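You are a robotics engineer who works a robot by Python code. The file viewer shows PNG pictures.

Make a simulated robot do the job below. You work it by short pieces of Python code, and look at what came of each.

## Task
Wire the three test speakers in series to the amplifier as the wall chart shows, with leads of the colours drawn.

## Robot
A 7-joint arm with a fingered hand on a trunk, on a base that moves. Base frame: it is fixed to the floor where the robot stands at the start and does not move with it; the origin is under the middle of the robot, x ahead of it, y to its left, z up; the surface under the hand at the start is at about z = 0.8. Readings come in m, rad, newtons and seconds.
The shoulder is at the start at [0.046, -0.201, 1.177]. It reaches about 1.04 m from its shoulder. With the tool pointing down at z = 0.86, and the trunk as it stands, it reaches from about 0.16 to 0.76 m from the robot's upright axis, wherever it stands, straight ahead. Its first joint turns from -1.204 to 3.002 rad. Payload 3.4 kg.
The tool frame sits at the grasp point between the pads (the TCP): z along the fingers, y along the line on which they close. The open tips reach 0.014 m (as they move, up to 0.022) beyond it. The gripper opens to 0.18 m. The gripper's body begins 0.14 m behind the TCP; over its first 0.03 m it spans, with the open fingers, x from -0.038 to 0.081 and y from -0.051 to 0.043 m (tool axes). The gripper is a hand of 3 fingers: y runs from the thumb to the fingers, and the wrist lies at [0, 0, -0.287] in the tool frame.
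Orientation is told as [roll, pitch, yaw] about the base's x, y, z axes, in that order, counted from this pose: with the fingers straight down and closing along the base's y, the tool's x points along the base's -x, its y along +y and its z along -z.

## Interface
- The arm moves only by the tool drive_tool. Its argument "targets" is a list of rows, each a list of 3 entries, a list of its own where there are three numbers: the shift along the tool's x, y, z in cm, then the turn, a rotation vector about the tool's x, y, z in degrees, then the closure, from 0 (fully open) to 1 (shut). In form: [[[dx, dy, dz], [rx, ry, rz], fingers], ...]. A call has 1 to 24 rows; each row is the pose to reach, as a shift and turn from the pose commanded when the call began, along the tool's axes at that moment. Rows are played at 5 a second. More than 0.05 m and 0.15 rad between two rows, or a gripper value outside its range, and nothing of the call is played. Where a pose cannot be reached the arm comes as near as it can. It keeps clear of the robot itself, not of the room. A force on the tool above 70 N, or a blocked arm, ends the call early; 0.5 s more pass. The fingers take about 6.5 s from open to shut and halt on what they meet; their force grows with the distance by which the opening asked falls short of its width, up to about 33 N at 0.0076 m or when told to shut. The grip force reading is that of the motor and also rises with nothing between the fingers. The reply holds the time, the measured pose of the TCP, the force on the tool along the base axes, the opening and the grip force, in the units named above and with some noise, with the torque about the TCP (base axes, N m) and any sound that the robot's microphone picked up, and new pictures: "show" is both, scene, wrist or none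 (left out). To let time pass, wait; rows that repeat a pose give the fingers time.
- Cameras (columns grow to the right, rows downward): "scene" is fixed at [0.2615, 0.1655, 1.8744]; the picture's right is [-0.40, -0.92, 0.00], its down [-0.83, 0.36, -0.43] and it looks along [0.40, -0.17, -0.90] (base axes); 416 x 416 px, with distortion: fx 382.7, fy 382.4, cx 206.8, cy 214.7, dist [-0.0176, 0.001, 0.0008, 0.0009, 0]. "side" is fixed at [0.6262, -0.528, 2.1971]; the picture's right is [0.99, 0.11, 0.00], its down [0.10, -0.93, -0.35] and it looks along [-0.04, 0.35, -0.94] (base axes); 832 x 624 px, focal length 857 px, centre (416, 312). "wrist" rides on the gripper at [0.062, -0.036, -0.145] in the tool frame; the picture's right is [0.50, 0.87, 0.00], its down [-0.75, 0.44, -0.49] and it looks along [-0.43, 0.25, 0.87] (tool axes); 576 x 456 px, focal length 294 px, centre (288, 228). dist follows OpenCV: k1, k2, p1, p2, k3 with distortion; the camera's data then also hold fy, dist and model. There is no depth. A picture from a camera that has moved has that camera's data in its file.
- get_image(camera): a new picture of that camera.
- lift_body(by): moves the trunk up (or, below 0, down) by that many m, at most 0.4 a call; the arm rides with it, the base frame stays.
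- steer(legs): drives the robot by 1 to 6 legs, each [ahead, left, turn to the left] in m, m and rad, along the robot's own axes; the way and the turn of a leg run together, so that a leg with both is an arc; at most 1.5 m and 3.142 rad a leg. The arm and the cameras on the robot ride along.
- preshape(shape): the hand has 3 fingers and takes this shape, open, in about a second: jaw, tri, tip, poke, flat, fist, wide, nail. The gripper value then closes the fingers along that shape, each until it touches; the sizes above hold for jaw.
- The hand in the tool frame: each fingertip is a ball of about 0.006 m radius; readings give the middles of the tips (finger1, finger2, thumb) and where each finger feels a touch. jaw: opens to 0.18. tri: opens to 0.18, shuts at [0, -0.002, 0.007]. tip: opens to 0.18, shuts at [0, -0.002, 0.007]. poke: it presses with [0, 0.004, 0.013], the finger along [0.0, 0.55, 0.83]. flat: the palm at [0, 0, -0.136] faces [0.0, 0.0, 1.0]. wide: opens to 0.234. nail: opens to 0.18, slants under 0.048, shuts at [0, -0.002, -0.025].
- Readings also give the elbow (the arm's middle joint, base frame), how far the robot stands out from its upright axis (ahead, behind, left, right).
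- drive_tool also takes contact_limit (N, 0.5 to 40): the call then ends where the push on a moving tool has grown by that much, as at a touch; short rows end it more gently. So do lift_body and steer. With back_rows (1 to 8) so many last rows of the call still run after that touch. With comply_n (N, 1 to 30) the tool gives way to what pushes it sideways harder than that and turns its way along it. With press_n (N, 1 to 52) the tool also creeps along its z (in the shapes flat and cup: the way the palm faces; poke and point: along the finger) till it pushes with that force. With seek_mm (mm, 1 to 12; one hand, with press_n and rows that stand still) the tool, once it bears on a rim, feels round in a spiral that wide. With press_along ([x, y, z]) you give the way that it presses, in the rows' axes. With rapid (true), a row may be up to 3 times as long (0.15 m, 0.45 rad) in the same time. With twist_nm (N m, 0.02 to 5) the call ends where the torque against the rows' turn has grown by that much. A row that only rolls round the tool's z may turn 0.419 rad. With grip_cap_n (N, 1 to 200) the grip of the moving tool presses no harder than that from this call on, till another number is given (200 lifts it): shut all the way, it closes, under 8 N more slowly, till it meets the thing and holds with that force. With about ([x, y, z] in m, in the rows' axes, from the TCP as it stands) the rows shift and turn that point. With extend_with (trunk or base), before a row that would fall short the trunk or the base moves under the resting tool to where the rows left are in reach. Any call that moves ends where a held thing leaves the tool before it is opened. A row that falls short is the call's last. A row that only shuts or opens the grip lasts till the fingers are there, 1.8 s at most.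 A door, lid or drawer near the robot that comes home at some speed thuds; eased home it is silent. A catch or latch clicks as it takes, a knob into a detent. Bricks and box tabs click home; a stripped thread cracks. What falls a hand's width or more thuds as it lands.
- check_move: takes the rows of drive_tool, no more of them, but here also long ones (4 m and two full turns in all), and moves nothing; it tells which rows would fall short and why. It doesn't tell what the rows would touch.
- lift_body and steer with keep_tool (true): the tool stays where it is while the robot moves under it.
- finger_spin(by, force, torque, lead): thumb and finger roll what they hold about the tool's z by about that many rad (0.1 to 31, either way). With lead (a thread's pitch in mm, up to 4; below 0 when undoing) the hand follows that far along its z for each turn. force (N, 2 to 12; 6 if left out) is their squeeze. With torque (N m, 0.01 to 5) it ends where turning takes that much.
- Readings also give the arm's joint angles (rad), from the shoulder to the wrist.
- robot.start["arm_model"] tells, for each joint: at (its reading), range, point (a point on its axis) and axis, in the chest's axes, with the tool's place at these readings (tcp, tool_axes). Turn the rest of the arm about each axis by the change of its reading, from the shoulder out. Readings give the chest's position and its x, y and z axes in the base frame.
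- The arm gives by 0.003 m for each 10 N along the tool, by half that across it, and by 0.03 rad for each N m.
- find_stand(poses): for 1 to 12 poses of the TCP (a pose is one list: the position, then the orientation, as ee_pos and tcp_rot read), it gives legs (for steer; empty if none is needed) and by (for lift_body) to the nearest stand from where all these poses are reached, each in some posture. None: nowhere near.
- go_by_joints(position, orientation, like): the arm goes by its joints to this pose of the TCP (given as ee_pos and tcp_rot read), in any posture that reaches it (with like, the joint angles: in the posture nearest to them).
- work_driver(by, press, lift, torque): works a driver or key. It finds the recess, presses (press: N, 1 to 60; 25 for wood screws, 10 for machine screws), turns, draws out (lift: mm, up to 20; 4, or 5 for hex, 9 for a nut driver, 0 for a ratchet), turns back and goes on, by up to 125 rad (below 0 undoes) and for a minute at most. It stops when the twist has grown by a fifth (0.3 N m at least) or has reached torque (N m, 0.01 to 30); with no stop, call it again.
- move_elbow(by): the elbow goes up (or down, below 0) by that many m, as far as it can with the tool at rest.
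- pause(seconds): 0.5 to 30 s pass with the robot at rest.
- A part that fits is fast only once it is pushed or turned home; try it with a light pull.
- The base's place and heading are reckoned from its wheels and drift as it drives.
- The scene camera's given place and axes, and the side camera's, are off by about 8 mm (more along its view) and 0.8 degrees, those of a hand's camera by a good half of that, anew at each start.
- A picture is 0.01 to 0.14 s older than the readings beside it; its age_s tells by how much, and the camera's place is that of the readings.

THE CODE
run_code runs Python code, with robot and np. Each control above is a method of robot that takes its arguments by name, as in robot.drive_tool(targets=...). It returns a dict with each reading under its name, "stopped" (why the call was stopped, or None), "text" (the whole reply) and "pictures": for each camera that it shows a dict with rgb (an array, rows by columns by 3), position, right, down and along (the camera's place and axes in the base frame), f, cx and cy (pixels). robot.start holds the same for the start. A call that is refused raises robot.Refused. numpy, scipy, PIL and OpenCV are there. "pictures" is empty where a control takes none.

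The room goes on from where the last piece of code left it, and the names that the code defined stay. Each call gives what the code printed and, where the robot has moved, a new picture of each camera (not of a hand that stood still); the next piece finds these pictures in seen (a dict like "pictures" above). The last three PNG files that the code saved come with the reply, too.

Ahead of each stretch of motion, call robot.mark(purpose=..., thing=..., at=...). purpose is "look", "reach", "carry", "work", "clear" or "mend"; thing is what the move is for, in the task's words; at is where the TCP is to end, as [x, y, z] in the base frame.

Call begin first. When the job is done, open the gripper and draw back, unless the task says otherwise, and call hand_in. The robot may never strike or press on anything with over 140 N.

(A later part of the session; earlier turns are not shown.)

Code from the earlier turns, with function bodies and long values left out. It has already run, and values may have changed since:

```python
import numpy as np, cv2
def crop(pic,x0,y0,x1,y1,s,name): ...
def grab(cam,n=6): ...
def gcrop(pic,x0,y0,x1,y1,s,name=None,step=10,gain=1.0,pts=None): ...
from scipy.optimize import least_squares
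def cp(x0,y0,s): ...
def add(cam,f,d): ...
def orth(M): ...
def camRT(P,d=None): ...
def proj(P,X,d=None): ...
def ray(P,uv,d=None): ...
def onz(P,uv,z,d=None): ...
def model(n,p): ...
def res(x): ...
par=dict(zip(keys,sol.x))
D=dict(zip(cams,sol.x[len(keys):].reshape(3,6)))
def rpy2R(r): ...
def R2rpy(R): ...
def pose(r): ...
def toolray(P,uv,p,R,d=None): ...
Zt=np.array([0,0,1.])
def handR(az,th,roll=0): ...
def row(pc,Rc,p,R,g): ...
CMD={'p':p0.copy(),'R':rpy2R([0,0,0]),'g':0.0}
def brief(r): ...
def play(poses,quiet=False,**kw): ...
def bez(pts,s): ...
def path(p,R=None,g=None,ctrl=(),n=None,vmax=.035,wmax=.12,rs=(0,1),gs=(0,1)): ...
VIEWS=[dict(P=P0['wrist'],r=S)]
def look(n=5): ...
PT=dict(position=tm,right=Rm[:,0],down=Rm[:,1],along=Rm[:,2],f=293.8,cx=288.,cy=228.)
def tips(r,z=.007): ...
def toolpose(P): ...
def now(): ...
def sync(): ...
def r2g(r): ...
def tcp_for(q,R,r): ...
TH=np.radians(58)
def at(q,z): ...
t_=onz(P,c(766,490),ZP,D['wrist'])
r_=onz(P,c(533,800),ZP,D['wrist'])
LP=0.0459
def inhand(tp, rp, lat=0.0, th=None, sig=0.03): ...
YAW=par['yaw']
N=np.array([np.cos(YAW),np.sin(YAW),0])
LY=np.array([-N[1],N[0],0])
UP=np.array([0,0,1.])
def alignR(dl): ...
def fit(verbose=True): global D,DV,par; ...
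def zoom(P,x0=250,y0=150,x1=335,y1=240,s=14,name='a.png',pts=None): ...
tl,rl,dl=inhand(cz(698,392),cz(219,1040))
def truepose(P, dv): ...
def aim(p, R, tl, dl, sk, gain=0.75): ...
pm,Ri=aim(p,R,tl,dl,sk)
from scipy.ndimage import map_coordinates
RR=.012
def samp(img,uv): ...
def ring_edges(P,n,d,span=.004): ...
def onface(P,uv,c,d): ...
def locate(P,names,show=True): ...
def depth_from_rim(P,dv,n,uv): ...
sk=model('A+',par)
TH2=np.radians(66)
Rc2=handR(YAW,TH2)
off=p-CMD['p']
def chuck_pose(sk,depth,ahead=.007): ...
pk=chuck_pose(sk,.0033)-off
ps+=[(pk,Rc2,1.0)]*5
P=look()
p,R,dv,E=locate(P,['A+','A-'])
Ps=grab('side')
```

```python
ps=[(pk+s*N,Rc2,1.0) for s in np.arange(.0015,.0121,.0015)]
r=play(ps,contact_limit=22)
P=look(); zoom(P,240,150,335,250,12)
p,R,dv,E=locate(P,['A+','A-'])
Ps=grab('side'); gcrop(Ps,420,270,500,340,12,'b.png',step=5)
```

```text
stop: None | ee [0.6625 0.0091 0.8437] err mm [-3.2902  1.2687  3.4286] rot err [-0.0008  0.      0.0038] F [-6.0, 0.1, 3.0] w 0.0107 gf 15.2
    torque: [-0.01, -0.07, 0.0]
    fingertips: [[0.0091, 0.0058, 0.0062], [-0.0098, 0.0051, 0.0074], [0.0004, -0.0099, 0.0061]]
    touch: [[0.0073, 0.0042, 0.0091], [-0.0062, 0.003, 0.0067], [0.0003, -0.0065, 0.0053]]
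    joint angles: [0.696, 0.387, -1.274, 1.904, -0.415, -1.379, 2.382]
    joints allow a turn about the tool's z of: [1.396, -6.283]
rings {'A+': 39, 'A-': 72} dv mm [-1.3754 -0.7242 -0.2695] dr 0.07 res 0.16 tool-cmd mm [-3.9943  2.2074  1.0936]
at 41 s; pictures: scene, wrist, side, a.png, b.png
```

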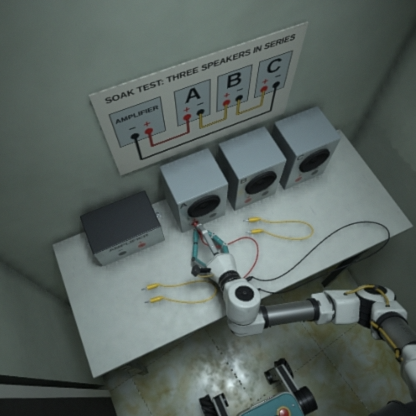

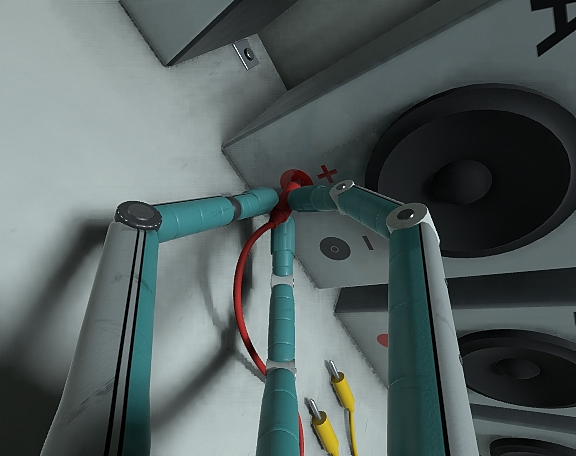

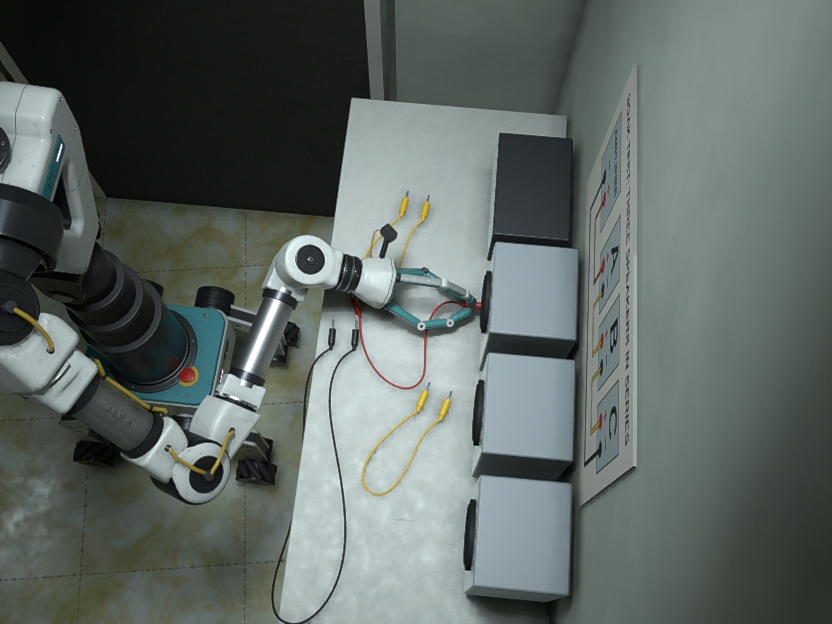

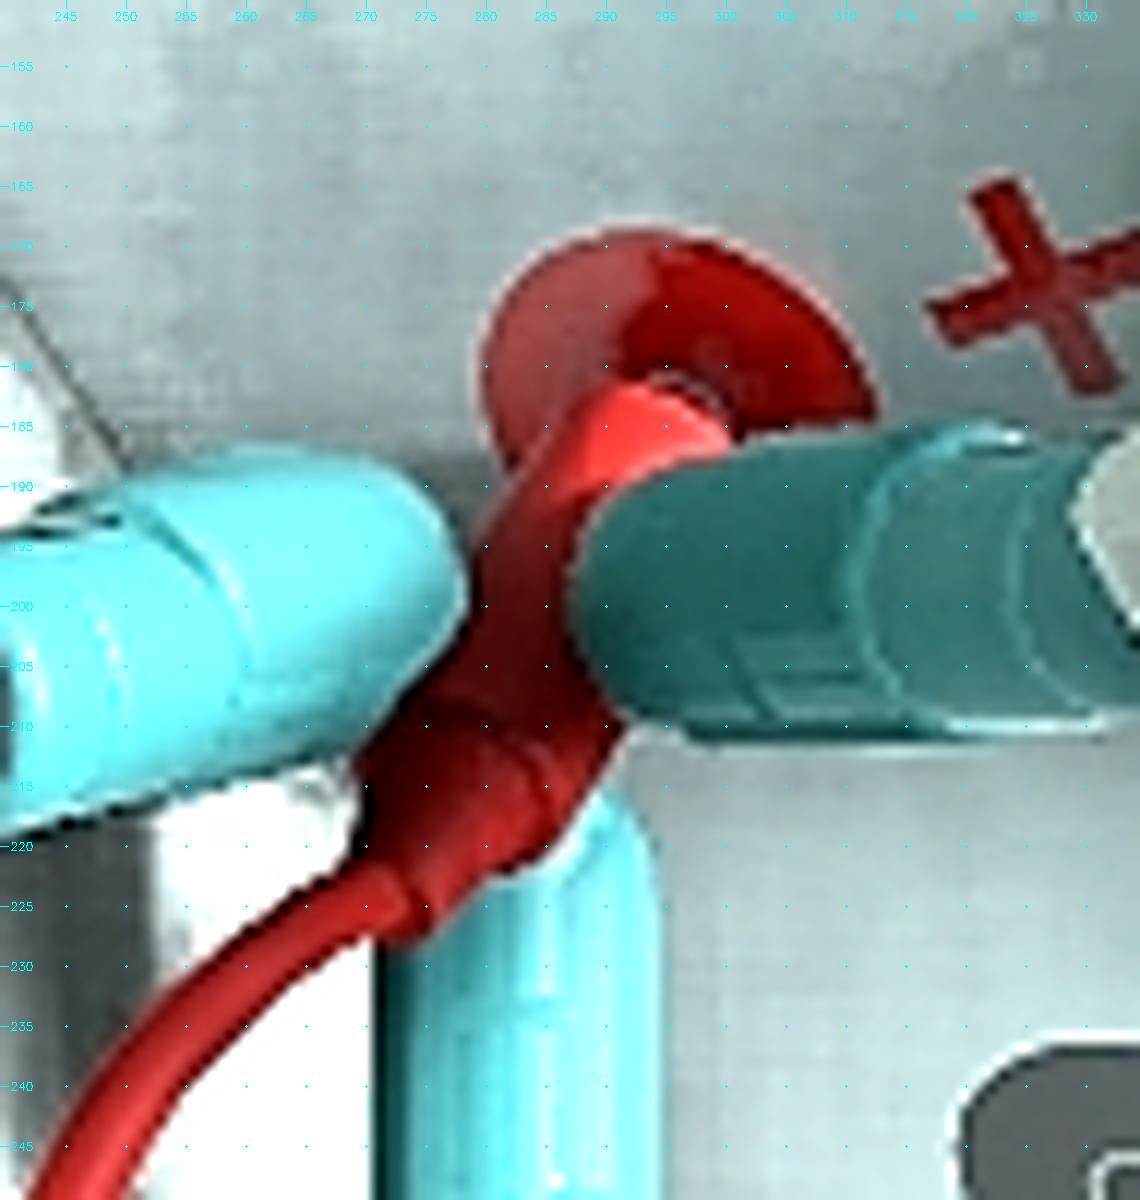

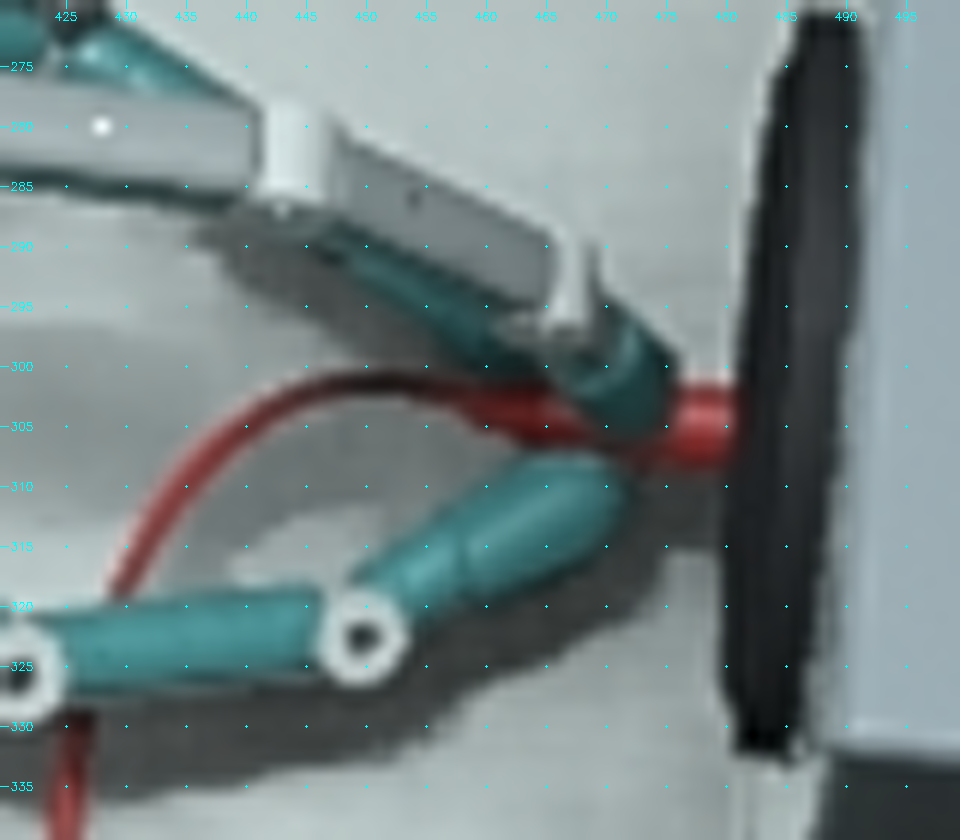

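```python
ps=[(pk+s*N,Rc2,1.0) for s in np.arange(.0135,.0256,.0015)]
r=play(ps,contact_limit=8)
P=look(); zoom(P,240,150,335,250,12)
p,R,dv,E=locate(P,['A+','A-']); print('travel',(p-off-pk)@N)
Ps=grab('side'); gcrop(Ps,420,270,500,340,12,'b.png',step=5)
```

```text
stop: stopped in row 9: the force on the tool changed by as much as was asked; the commanded pose now lies on the row's line, as far along as the tool got | ee [0.6683 0.0095 0.8421] err mm [-10.988    1.4238   1.8286] rot err [-0.002   0.0001  0.003 ] F [-5.4, -0.8, 3.7] w 0.0114 gf 14.8
    torque: [0.01, -0.05, -0.01]
    fingertips: [[0.0091, 0.0058, 0.0062], [-0.008, 0.004, 0.0063], [0.0004, -0.0099, 0.0061]]
    touch: [[0.0074, 0.0031, 0.0089], [-0.0054, 0.0017, 0.0058], [0.0002, -0.0074, 0.0058]]
    joint angles: [0.698, 0.379, -1.264, 1.888, -0.412, -1.368, 2.375]
    joints allow a turn about the tool's z of: [1.396, -6.283]
    heard: snap
    stopped in row 9: the force on the tool changed by as much as was asked; the commanded pose now lies on the row's line, as far along as the tool got
rings {'A+': 31, 'A-': 72} dv mm [-2.1092  0.7775 -1.2184] dr 0.09 res 0.17 tool-cmd mm [-0.4199  0.8967 -0.6582]
travel 0.014502309974193809
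at 43 s; pictures: scene, wrist, side, a.png, b.png
```

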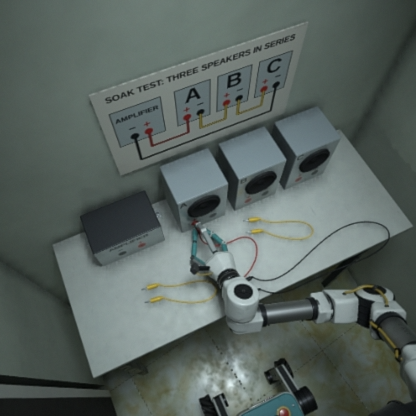

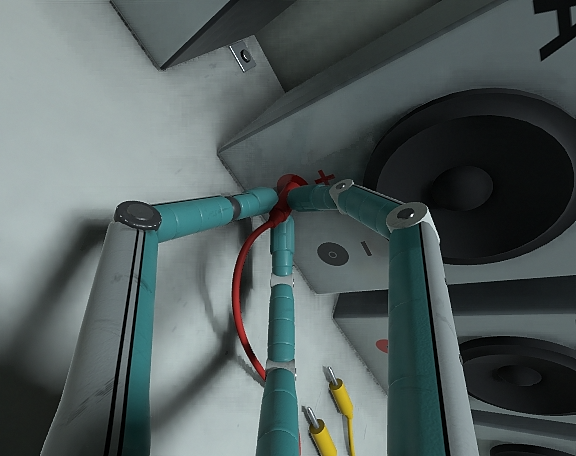

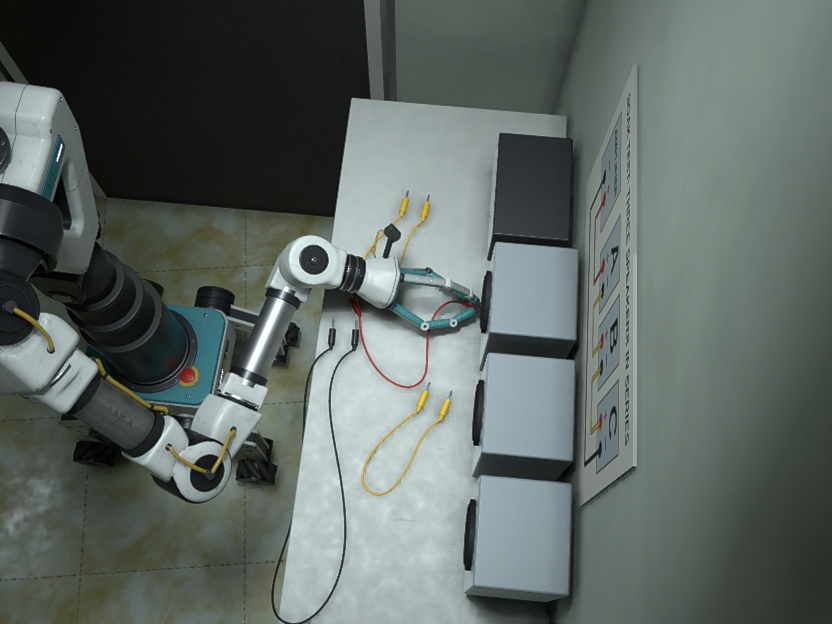

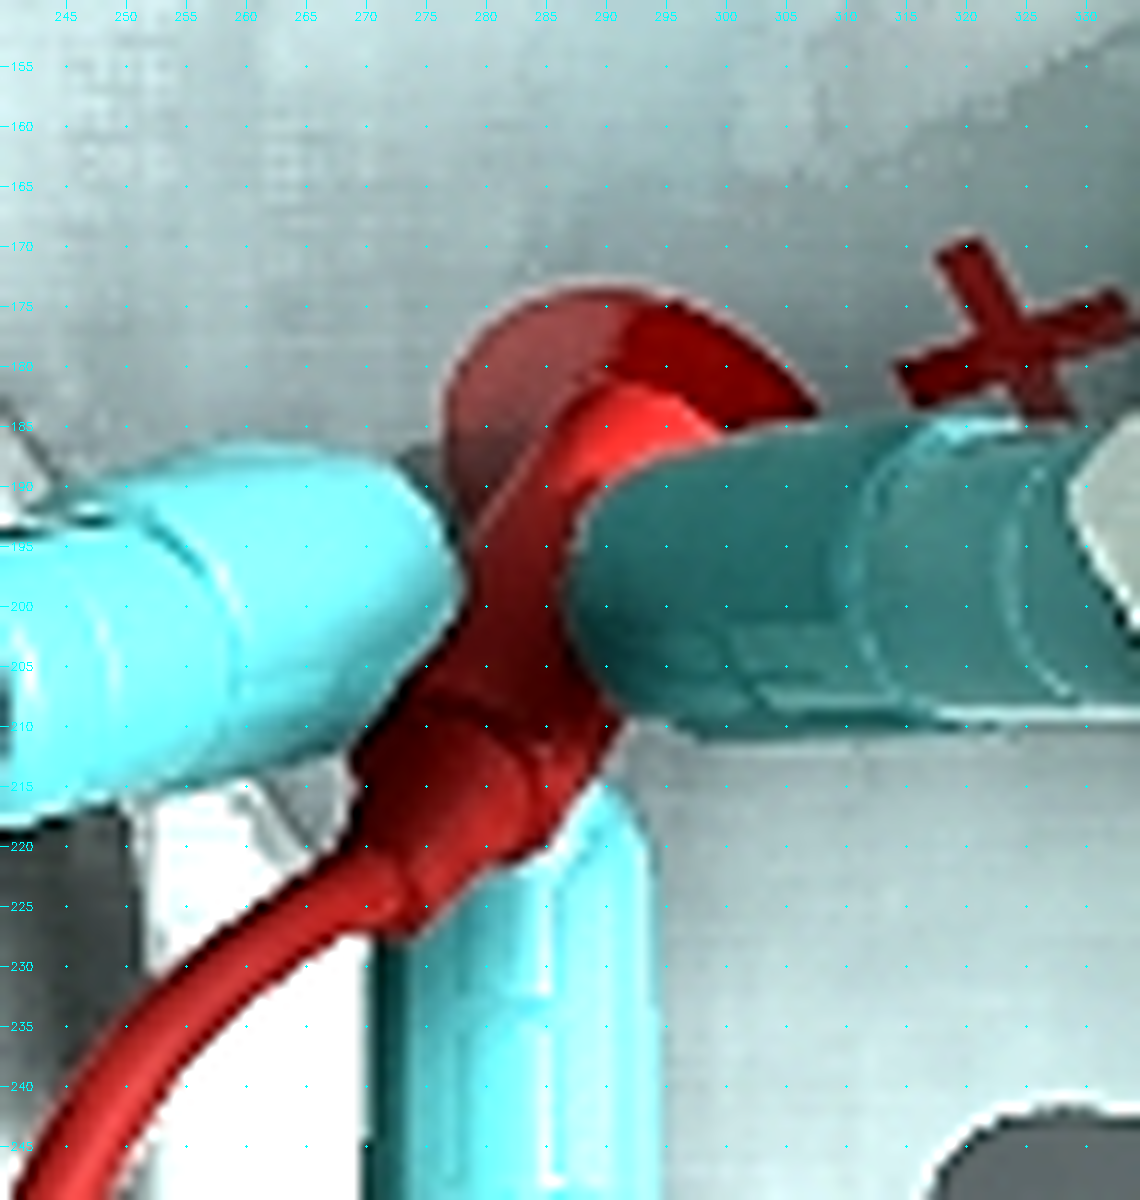

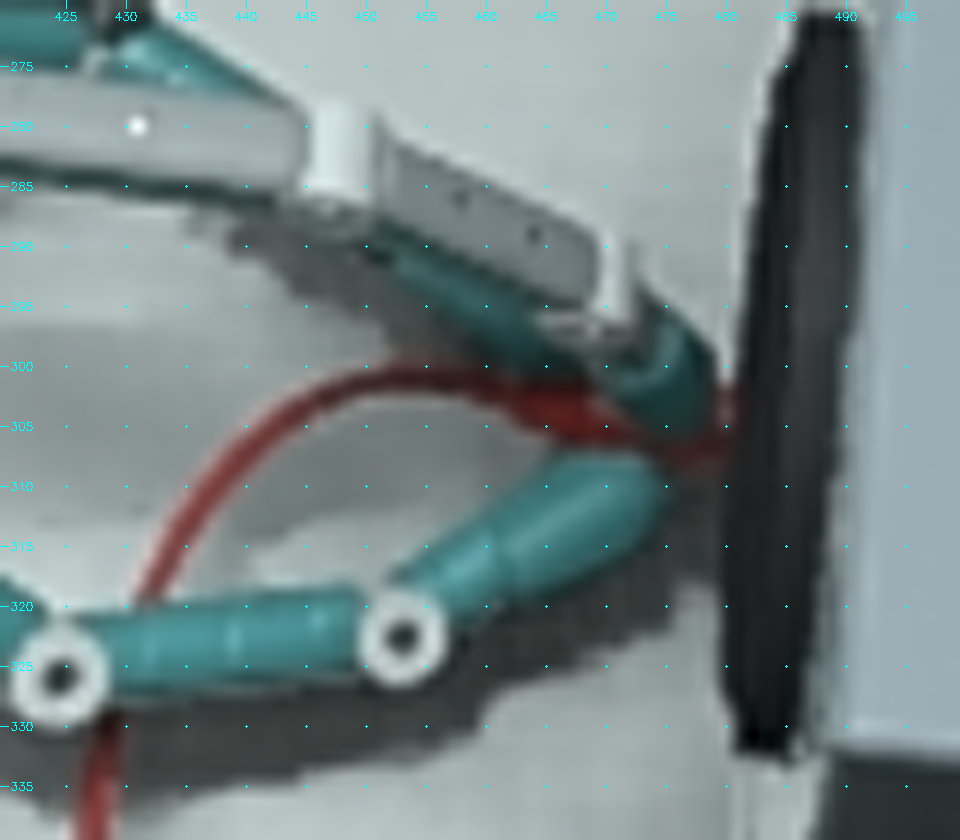

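```python
CMD['p']=pk+.017*N; pc=CMD['p'].copy()
r=play([(pc-.002*N,Rc2,1.0),(pc-.004*N,Rc2,1.0),(pc-.004*N,Rc2,1.0),(pc-.004*N,Rc2,1.0)])
P=look(); p2,R,dv,E=locate(P,['A+','A-']); print('moved',(p2-p)@N)
```

```text
stop: None | ee [0.6683 0.0096 0.8408] err mm [1.5099 1.7506 0.5286] rot err [ 0.0011 -0.0042  0.0026] F [2.8, 1.3, 2.4] w 0.0108 gf 14.8
    mean force: [2.73, 1.27, 2.6]
    torque: [0.0, -0.12, -0.04]
    fingertips: [[0.01, 0.0044, 0.0061], [-0.0085, 0.0051, 0.0054], [0.0001, -0.0102, 0.0072]]
    touch: [[0.0073, 0.0036, 0.0089], [-0.0045, 0.0035, 0.0059], [0.0012, -0.0072, 0.0062]]
    joint angles: [0.691, 0.382, -1.262, 1.894, -0.422, -1.367, 2.379]
    joints allow a turn about the tool's z of: [1.396, -6.283]
rings {'A+': 35, 'A-': 72} dv mm [-1.5575 -0.4112 -0.7319] dr 0.07 res 0.16 tool-cmd mm [-0.0097  1.9871  0.6227]
moved -0.0011097885790259496
at 44 s; pictures: scene, wrist, side
```

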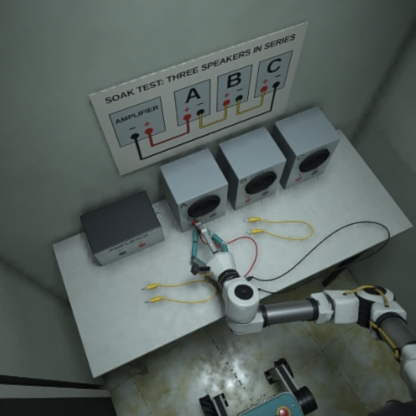

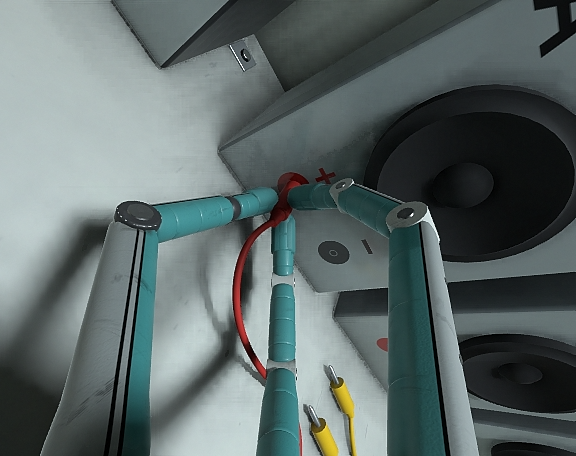

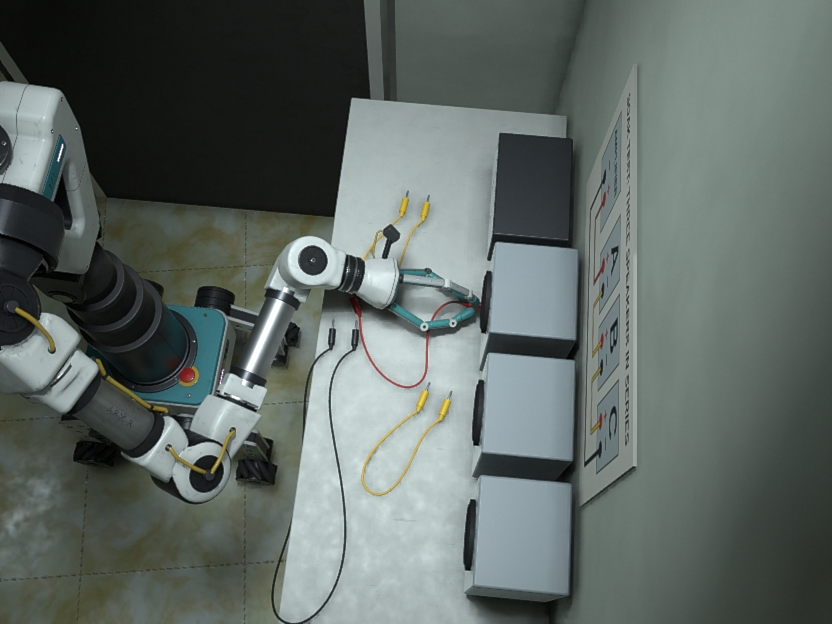

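```python
Ps=grab('side'); gcrop(Ps,310,260,430,400,8,'a.png',step=10)
Pc=grab('scene'); gcrop(Pc,130,200,300,330,7,'b.png',step=10)
```

```text
at 44 s; pictures: a.png, b.png
```

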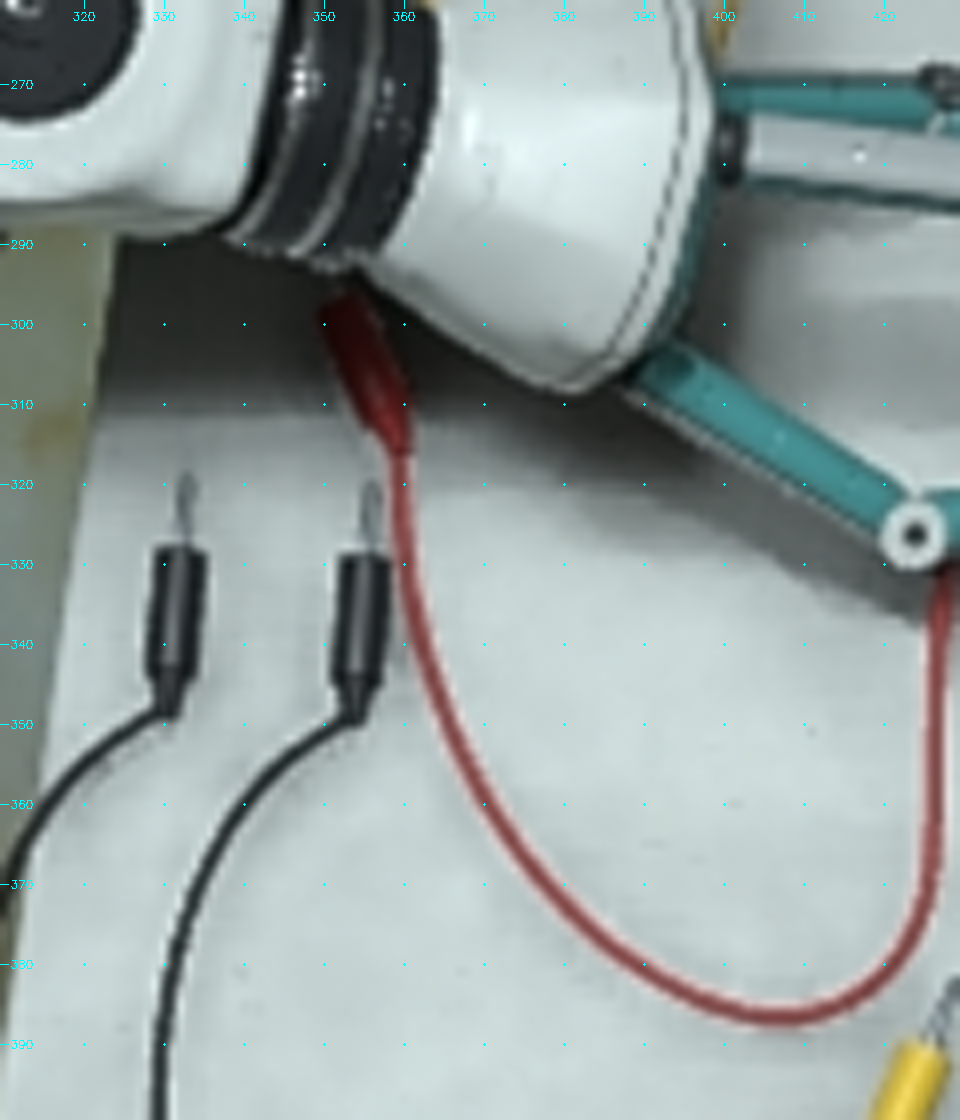

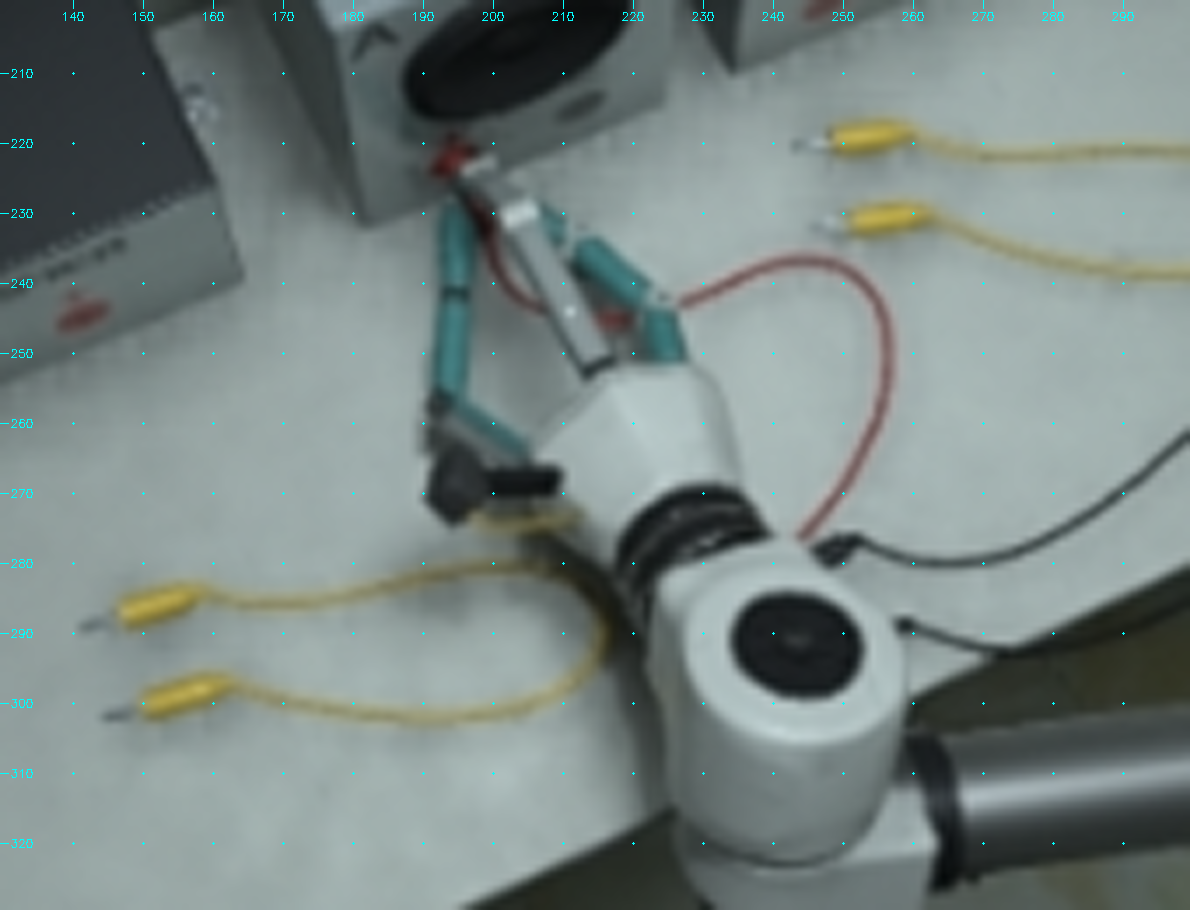

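```python
cs=cp(310,260,8); ZP=par['zt']+.006
fr=onz(Ps,cs(338,303),ZP,D['side']); ta=onz(Ps,cs(402,452),ZP,D['side']); a=np.arctan2(*(fr-ta)[1::-1]); print(fr,ta,np.linalg.norm(fr-ta),a)
def pregrasp(fr,a,back=.030,up=.006):
    f=np.array([np.cos(a),np.sin(a),0]); Rg=handR(a,TH)
    pg=tcp_for(fr-.021*f,Rg,.0127); return pg,pg-back*Rg[:,2]+up*UP,Rg
def release(thing):
    pc=CMD['p'].copy(); R=CMD['R']; e=pc-.014*N+.014*UP
    robot.mark(purpose='clear',thing=thing,at=e.tolist())
    return play([(pc+.001*N,R,r2g(.0145)),(pc,R,r2g(.017)),(pc-.002*N,R,r2g(.0195)),(pc-.005*N+.002*UP,R,r2g(.0195)),(pc-.009*N+.007*UP,R,r2g(.0195)),(e,R,r2g(.0195))],grip_cap_n=3)
pg,pre,Rg=pregrasp(fr,a)
print(robot.check_move(targets=[row(CMD['p'],CMD['R'],pre,Rg,.85),row(CMD['p'],CMD['R'],pg,Rg,.85)])['text'])
r=release('red plug in speaker A +')
if not r['stopped'] and r['gripper_width']>.02:
    robot.mark(purpose='reach',thing='red lead, second plug',at=pg.tolist())
    ps=path(pre,Rg,ctrl=[CMD['p']-.04*N+.04*UP,pre-.03*Rg[:,2]+.03*UP],wmax=.125,rs=(.05,.97)); print(len(ps))
    r=play(ps)
    f=np.array([np.cos(a),np.sin(a),0])
    P=look(); gcrop(P,220,140,340,260,10,'a.png',pts=proj(P,np.array([fr+.0173*f,fr-.0286*f]),D['wrist']))
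```

```text
[0.4663 0.0119 0.8056] [ 0.4846 -0.0207  0.8056] 0.037450440044470665 2.0818290699036295
every row is in reach
fingertips at the last pose, as now bent (base frame): [[0.472, 0.001, 0.821], [0.484, -0.002, 0.807], [0.469, -0.009, 0.806]]
stop: None | ee [0.6507 0.0074 0.8538] err mm [-2.0924 -0.1954 -0.4714] rot err [-0.0038  0.0028  0.0026] F [0.8, -0.4, 0.6] w 0.0263 gf 0.1
    torque: [-0.08, -0.01, -0.01]
    fingertips: [[0.0169, 0.0101, 0.0071], [-0.0164, 0.0103, 0.0071], [0.0002, -0.0182, 0.0068]]
    joint angles: [0.675, 0.387, -1.257, 1.958, -0.422, -1.417, 2.347]
    joints allow a turn about the tool's z of: [1.396, -6.283]
24
stop: None | ee [ 0.4908 -0.0312  0.8351] err mm [ 0.5061 -0.3817 -1.5348] rot err [-0.0021 -0.0004  0.0026] F [-0.1, 0.1, -0.8] w 0.0263 gf 0.0
    torque: [0.02, 0.01, 0.0]
    fingertips: [[0.0169, 0.0101, 0.0071], [-0.0164, 0.0103, 0.0071], [0.0002, -0.0182, 0.0068]]
    joint angles: [1.703, 0.7, -2.309, 1.449, -0.218, 1.1, 2.059]
    joints allow a turn about the tool's z of: [1.047, -5.411]
at 52 s; pictures: scene, wrist, side, a.png
```

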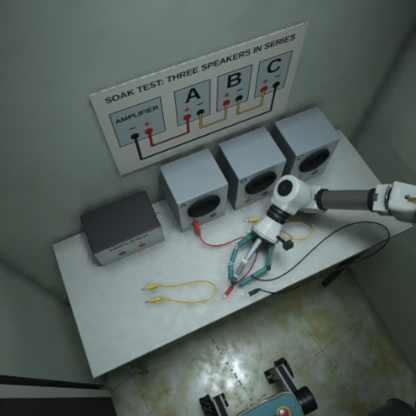

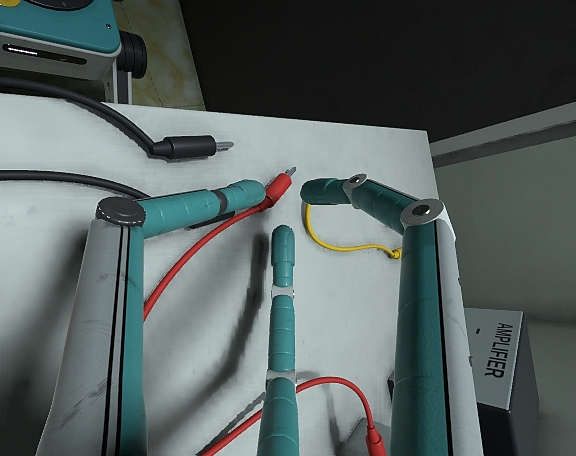

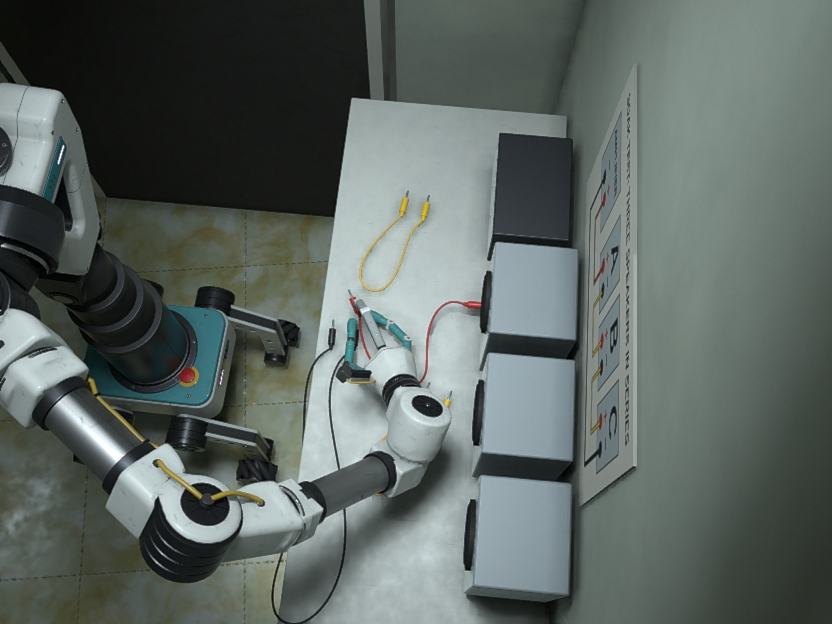

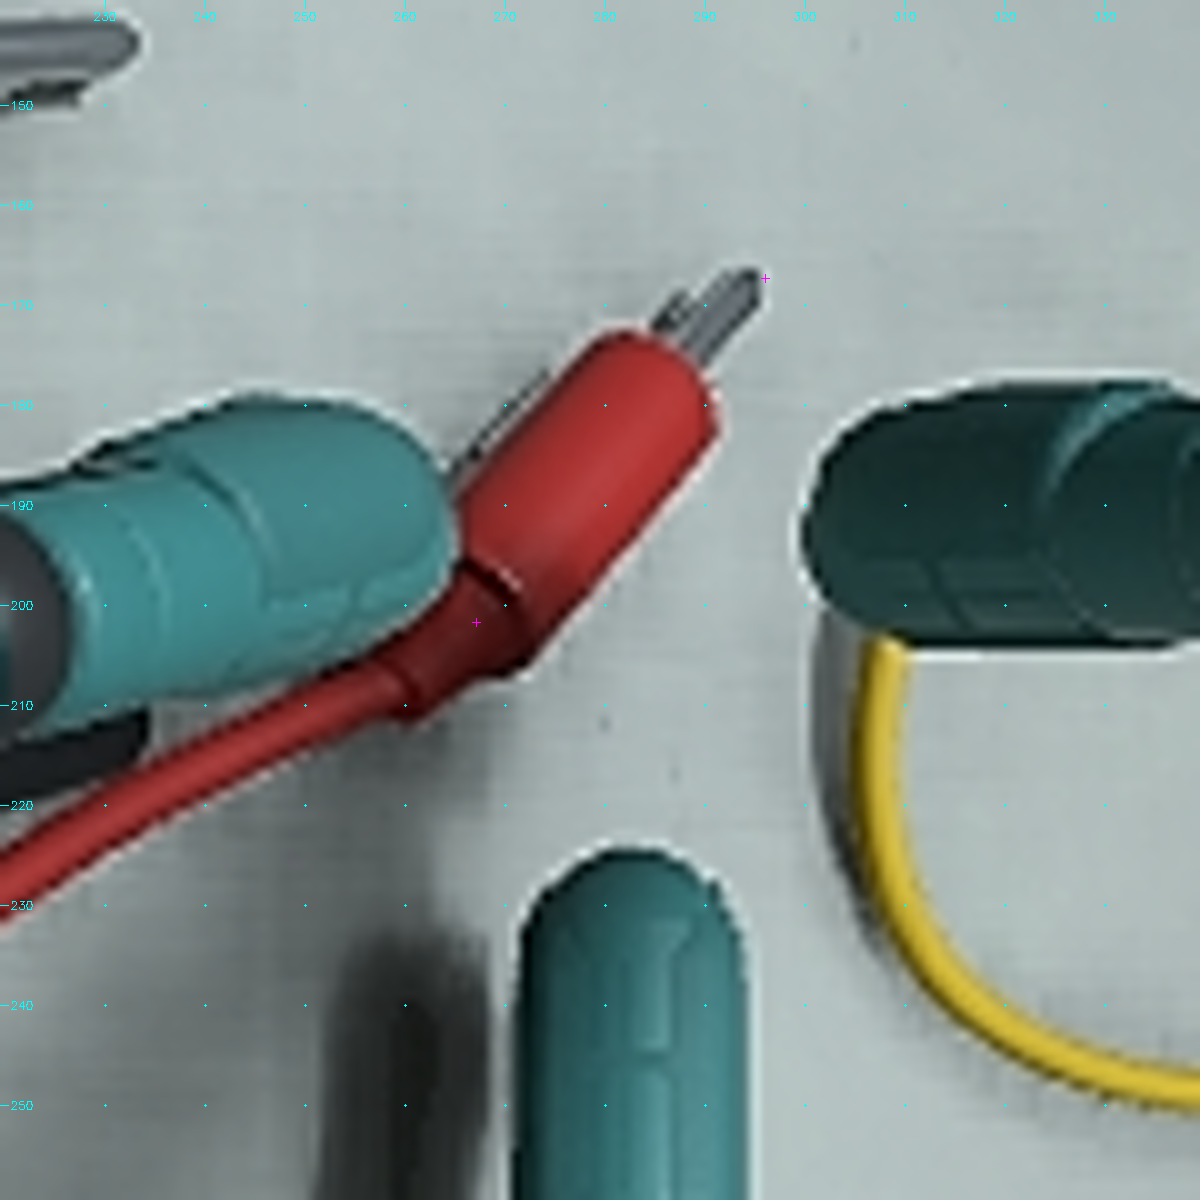

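```python
cg=cp(220,140,10)
def pick(tp,rp,ahead=.0065,R=None,z0=.8052):
    global t_,r_,Rg
    P=dict(VIEWS[-1]['P']); pc_=toolpose(P)[0]
    dz=.5*(.5*(pc_[2]+LAST['ee_pos'][2])-CMD['p'][2])
    P['position']=P['position']+CMD['p']-pc_+[0,0,dz]
    t_=onz(P,tp,ZP,D['wrist']); r_=onz(P,rp,ZP,D['wrist']); a=np.arctan2(*(t_-r_)[1::-1]); print('plug',t_,r_,np.linalg.norm(t_-r_),a,'dz',dz)
    f=np.array([np.cos(a),np.sin(a),0]); Rg=handR(a,TH) if R is None else R
    q=(t_+r_)/2+(ahead-LP/2)*f; z0=z0-dz*.5
    ps=path(tcp_for(at(q,z0+.0036),Rg,.018),Rg,r2g(.018),vmax=.008)
    for rr,z in [(.017,.0018),(.0155,.0008),(.014,0)]: ps.append((tcp_for(at(q,z0+z),Rg,rr),Rg,r2g(rr)))
    pe=tcp_for(at(q,z0),Rg,.0127)
    ps+=[(pe,Rg,r2g(.0122)),(pe,Rg,r2g(.0105)),(pe,Rg,r2g(.0105))]
    r=play(ps,grip_cap_n=3)
    P=look(); gcrop(P,240,160,320,250,12,'a.png',step=5)
    return r
r=pick(cg(758,269),cg(478,622))
```

```text
plug [0.4578 0.0278 0.8056] [ 0.4813 -0.0117  0.8056] 0.04593723741519473 2.1072706484434676 dz -0.0008899322563670209
stop: None | ee [ 0.4794 -0.0083  0.8159] err mm [ 0.1197 -0.0186  1.1605] rot err [-0.0006  0.0034 -0.0015] F [-1.8, -0.1, 2.7] w 0.016 gf 2.9
    mean force: [-1.2, -0.93, 2.51]
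    torque: [-0.03, 0.01, 0.0]
    fingertips: [[0.0068, 0.0037, 0.0056], [-0.0093, 0.0066, 0.0056], [0.0002, -0.0124, 0.0062]]
    touch: [-, [-0.0086, 0.0018, 0.0072], [-0.0032, -0.0109, 0.0098]]
    joint angles: [1.583, 0.684, -2.173, 1.422, -0.326, 1.091, 2.121]
    joints allow a turn about the tool's z of: [1.047, -5.411]
at 55 s; pictures: scene, wrist, side, a.png
```

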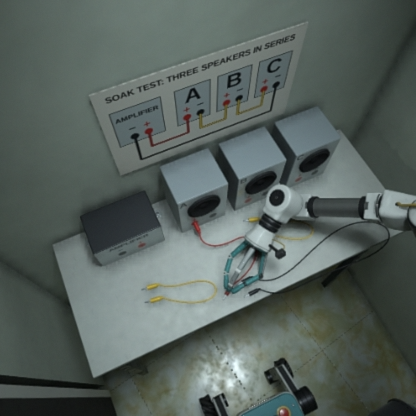

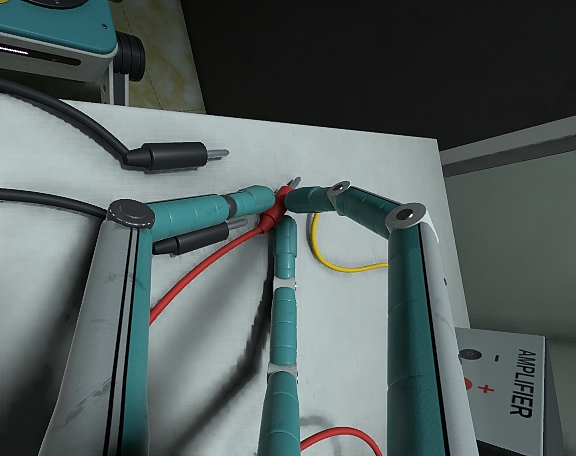

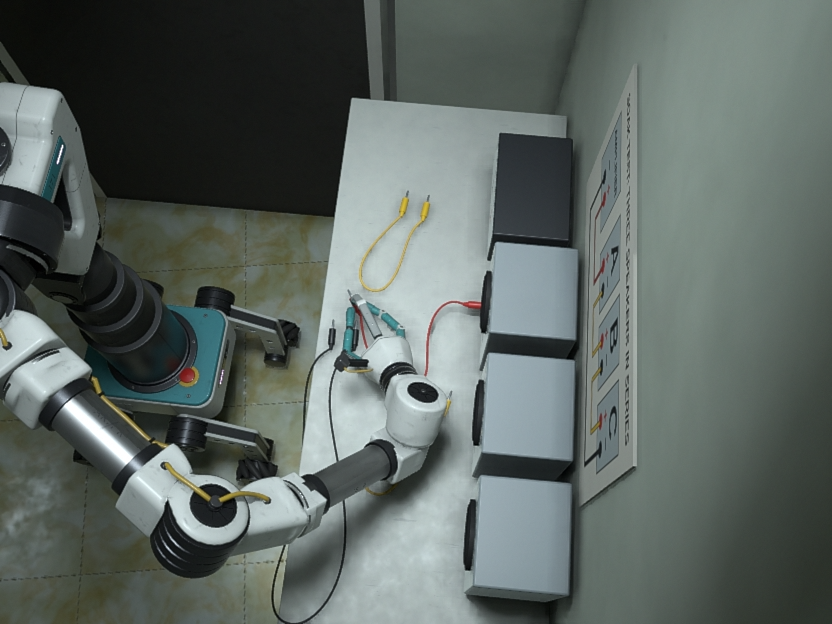

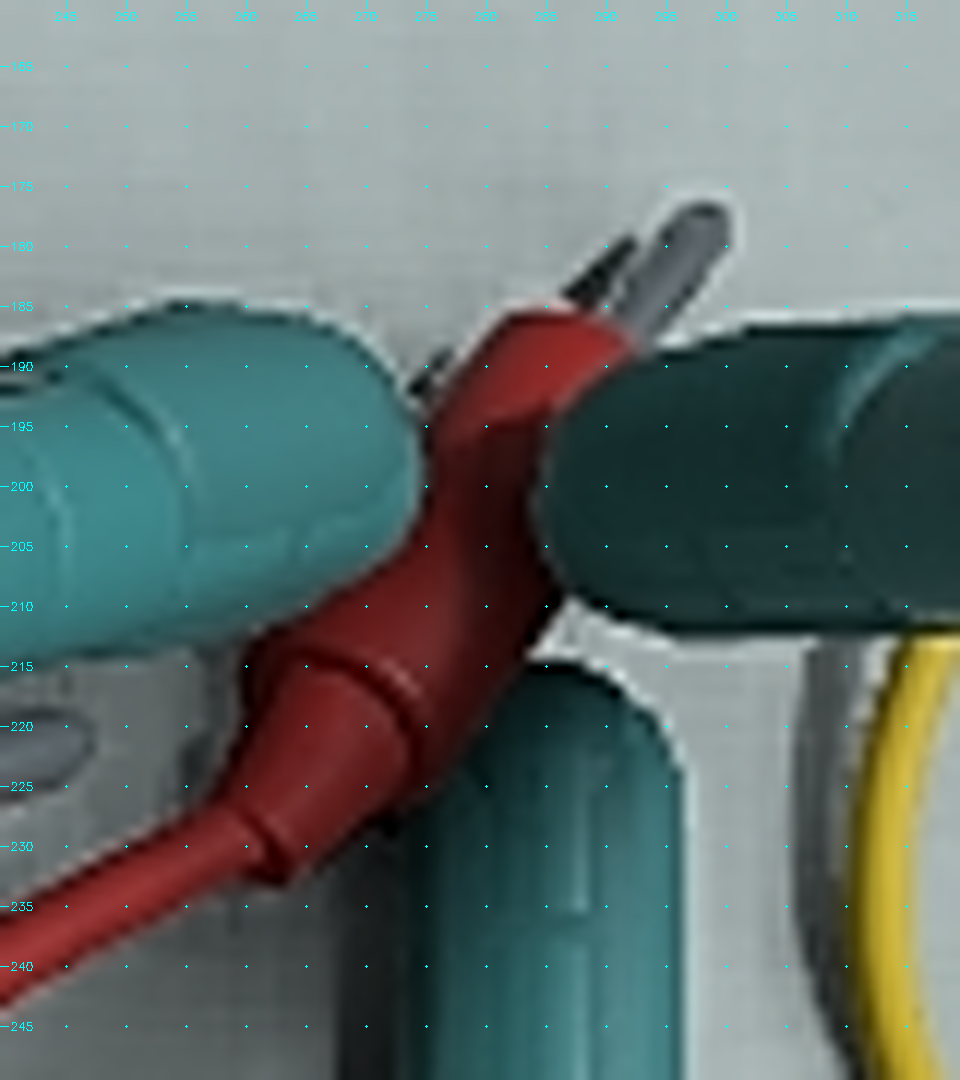

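```python
cq=cp(240,160,12)
OFF=np.array([-.0005,.0015,0.])
def carry(name,thing,ctrl,tp,rp,rs=(0,.95),h=.02,vmax=.03):
    global sk,tl,rl,dl,P,Ri
    tl,rl,dl=inhand(tp,rp); sk=model(name,par); Ri=alignR(dl); pre=sk-.012*N-Ri@tl-OFF
    robot.mark(purpose='carry',thing=thing,at=(pre+.012*N).tolist())
    pc=CMD['p'].copy()
    r=play([(pc+[0,0,z*h],CMD['R'],CMD['g']) for z in (.06,.18,.4,.7,1)],quiet=True)
    if r['stopped'] or r['gripper_force']<1.5: brief(r); return r
    ps=path(pre,Ri,ctrl=[CMD['p']+.03*UP]+list(ctrl)+[pre-.03*N+.005*UP],wmax=.125,vmax=vmax,rs=rs); print('rows',len(ps))
    while ps:
        r=play(ps[:24]); ps=ps[24:]
        if r['stopped']: break
    P=look(); zoom(P,pts=np.r_[proj(PT,np.array([tl,rl]),D['wrist']),[proj(P,sk,D['wrist'])]])
    return r
r=carry('M+','red lead, second plug, to amplifier +',[[.57,.03,.90]],cq(720,204),cq(327,737))
```

```text
in hand: from rear 8.5 lat 0.1 up -0.5 mm, yaw 2.2 pitch 1.2 deg [ 0.1  0.3  0.1 -0.2  0.2  1.3  0.4 -0.2]
rows 24
stop: None | ee [0.6412 0.1787 0.8471] err mm [ 0.1473  0.7986 -0.3391] rot err [ 0.001   0.002  -0.0049] F [0.6, 0.5, 0.0] w 0.0153 gf 2.5
    torque: [0.01, -0.03, -0.01]
    fingertips: [[0.0068, 0.0037, 0.0056], [-0.01, 0.0057, 0.0065], [0.0002, -0.0124, 0.0062]]
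    touch: [-, [-0.0079, 0.0008, 0.0066], [-0.0018, -0.0091, 0.0067]]
    joint angles: [1.035, 0.003, -1.573, 1.655, -0.044, -1.672, 2.63]
    joints allow a turn about the tool's z of: [1.047, -6.283]
at 61 s; pictures: scene, wrist, side, a.png
```

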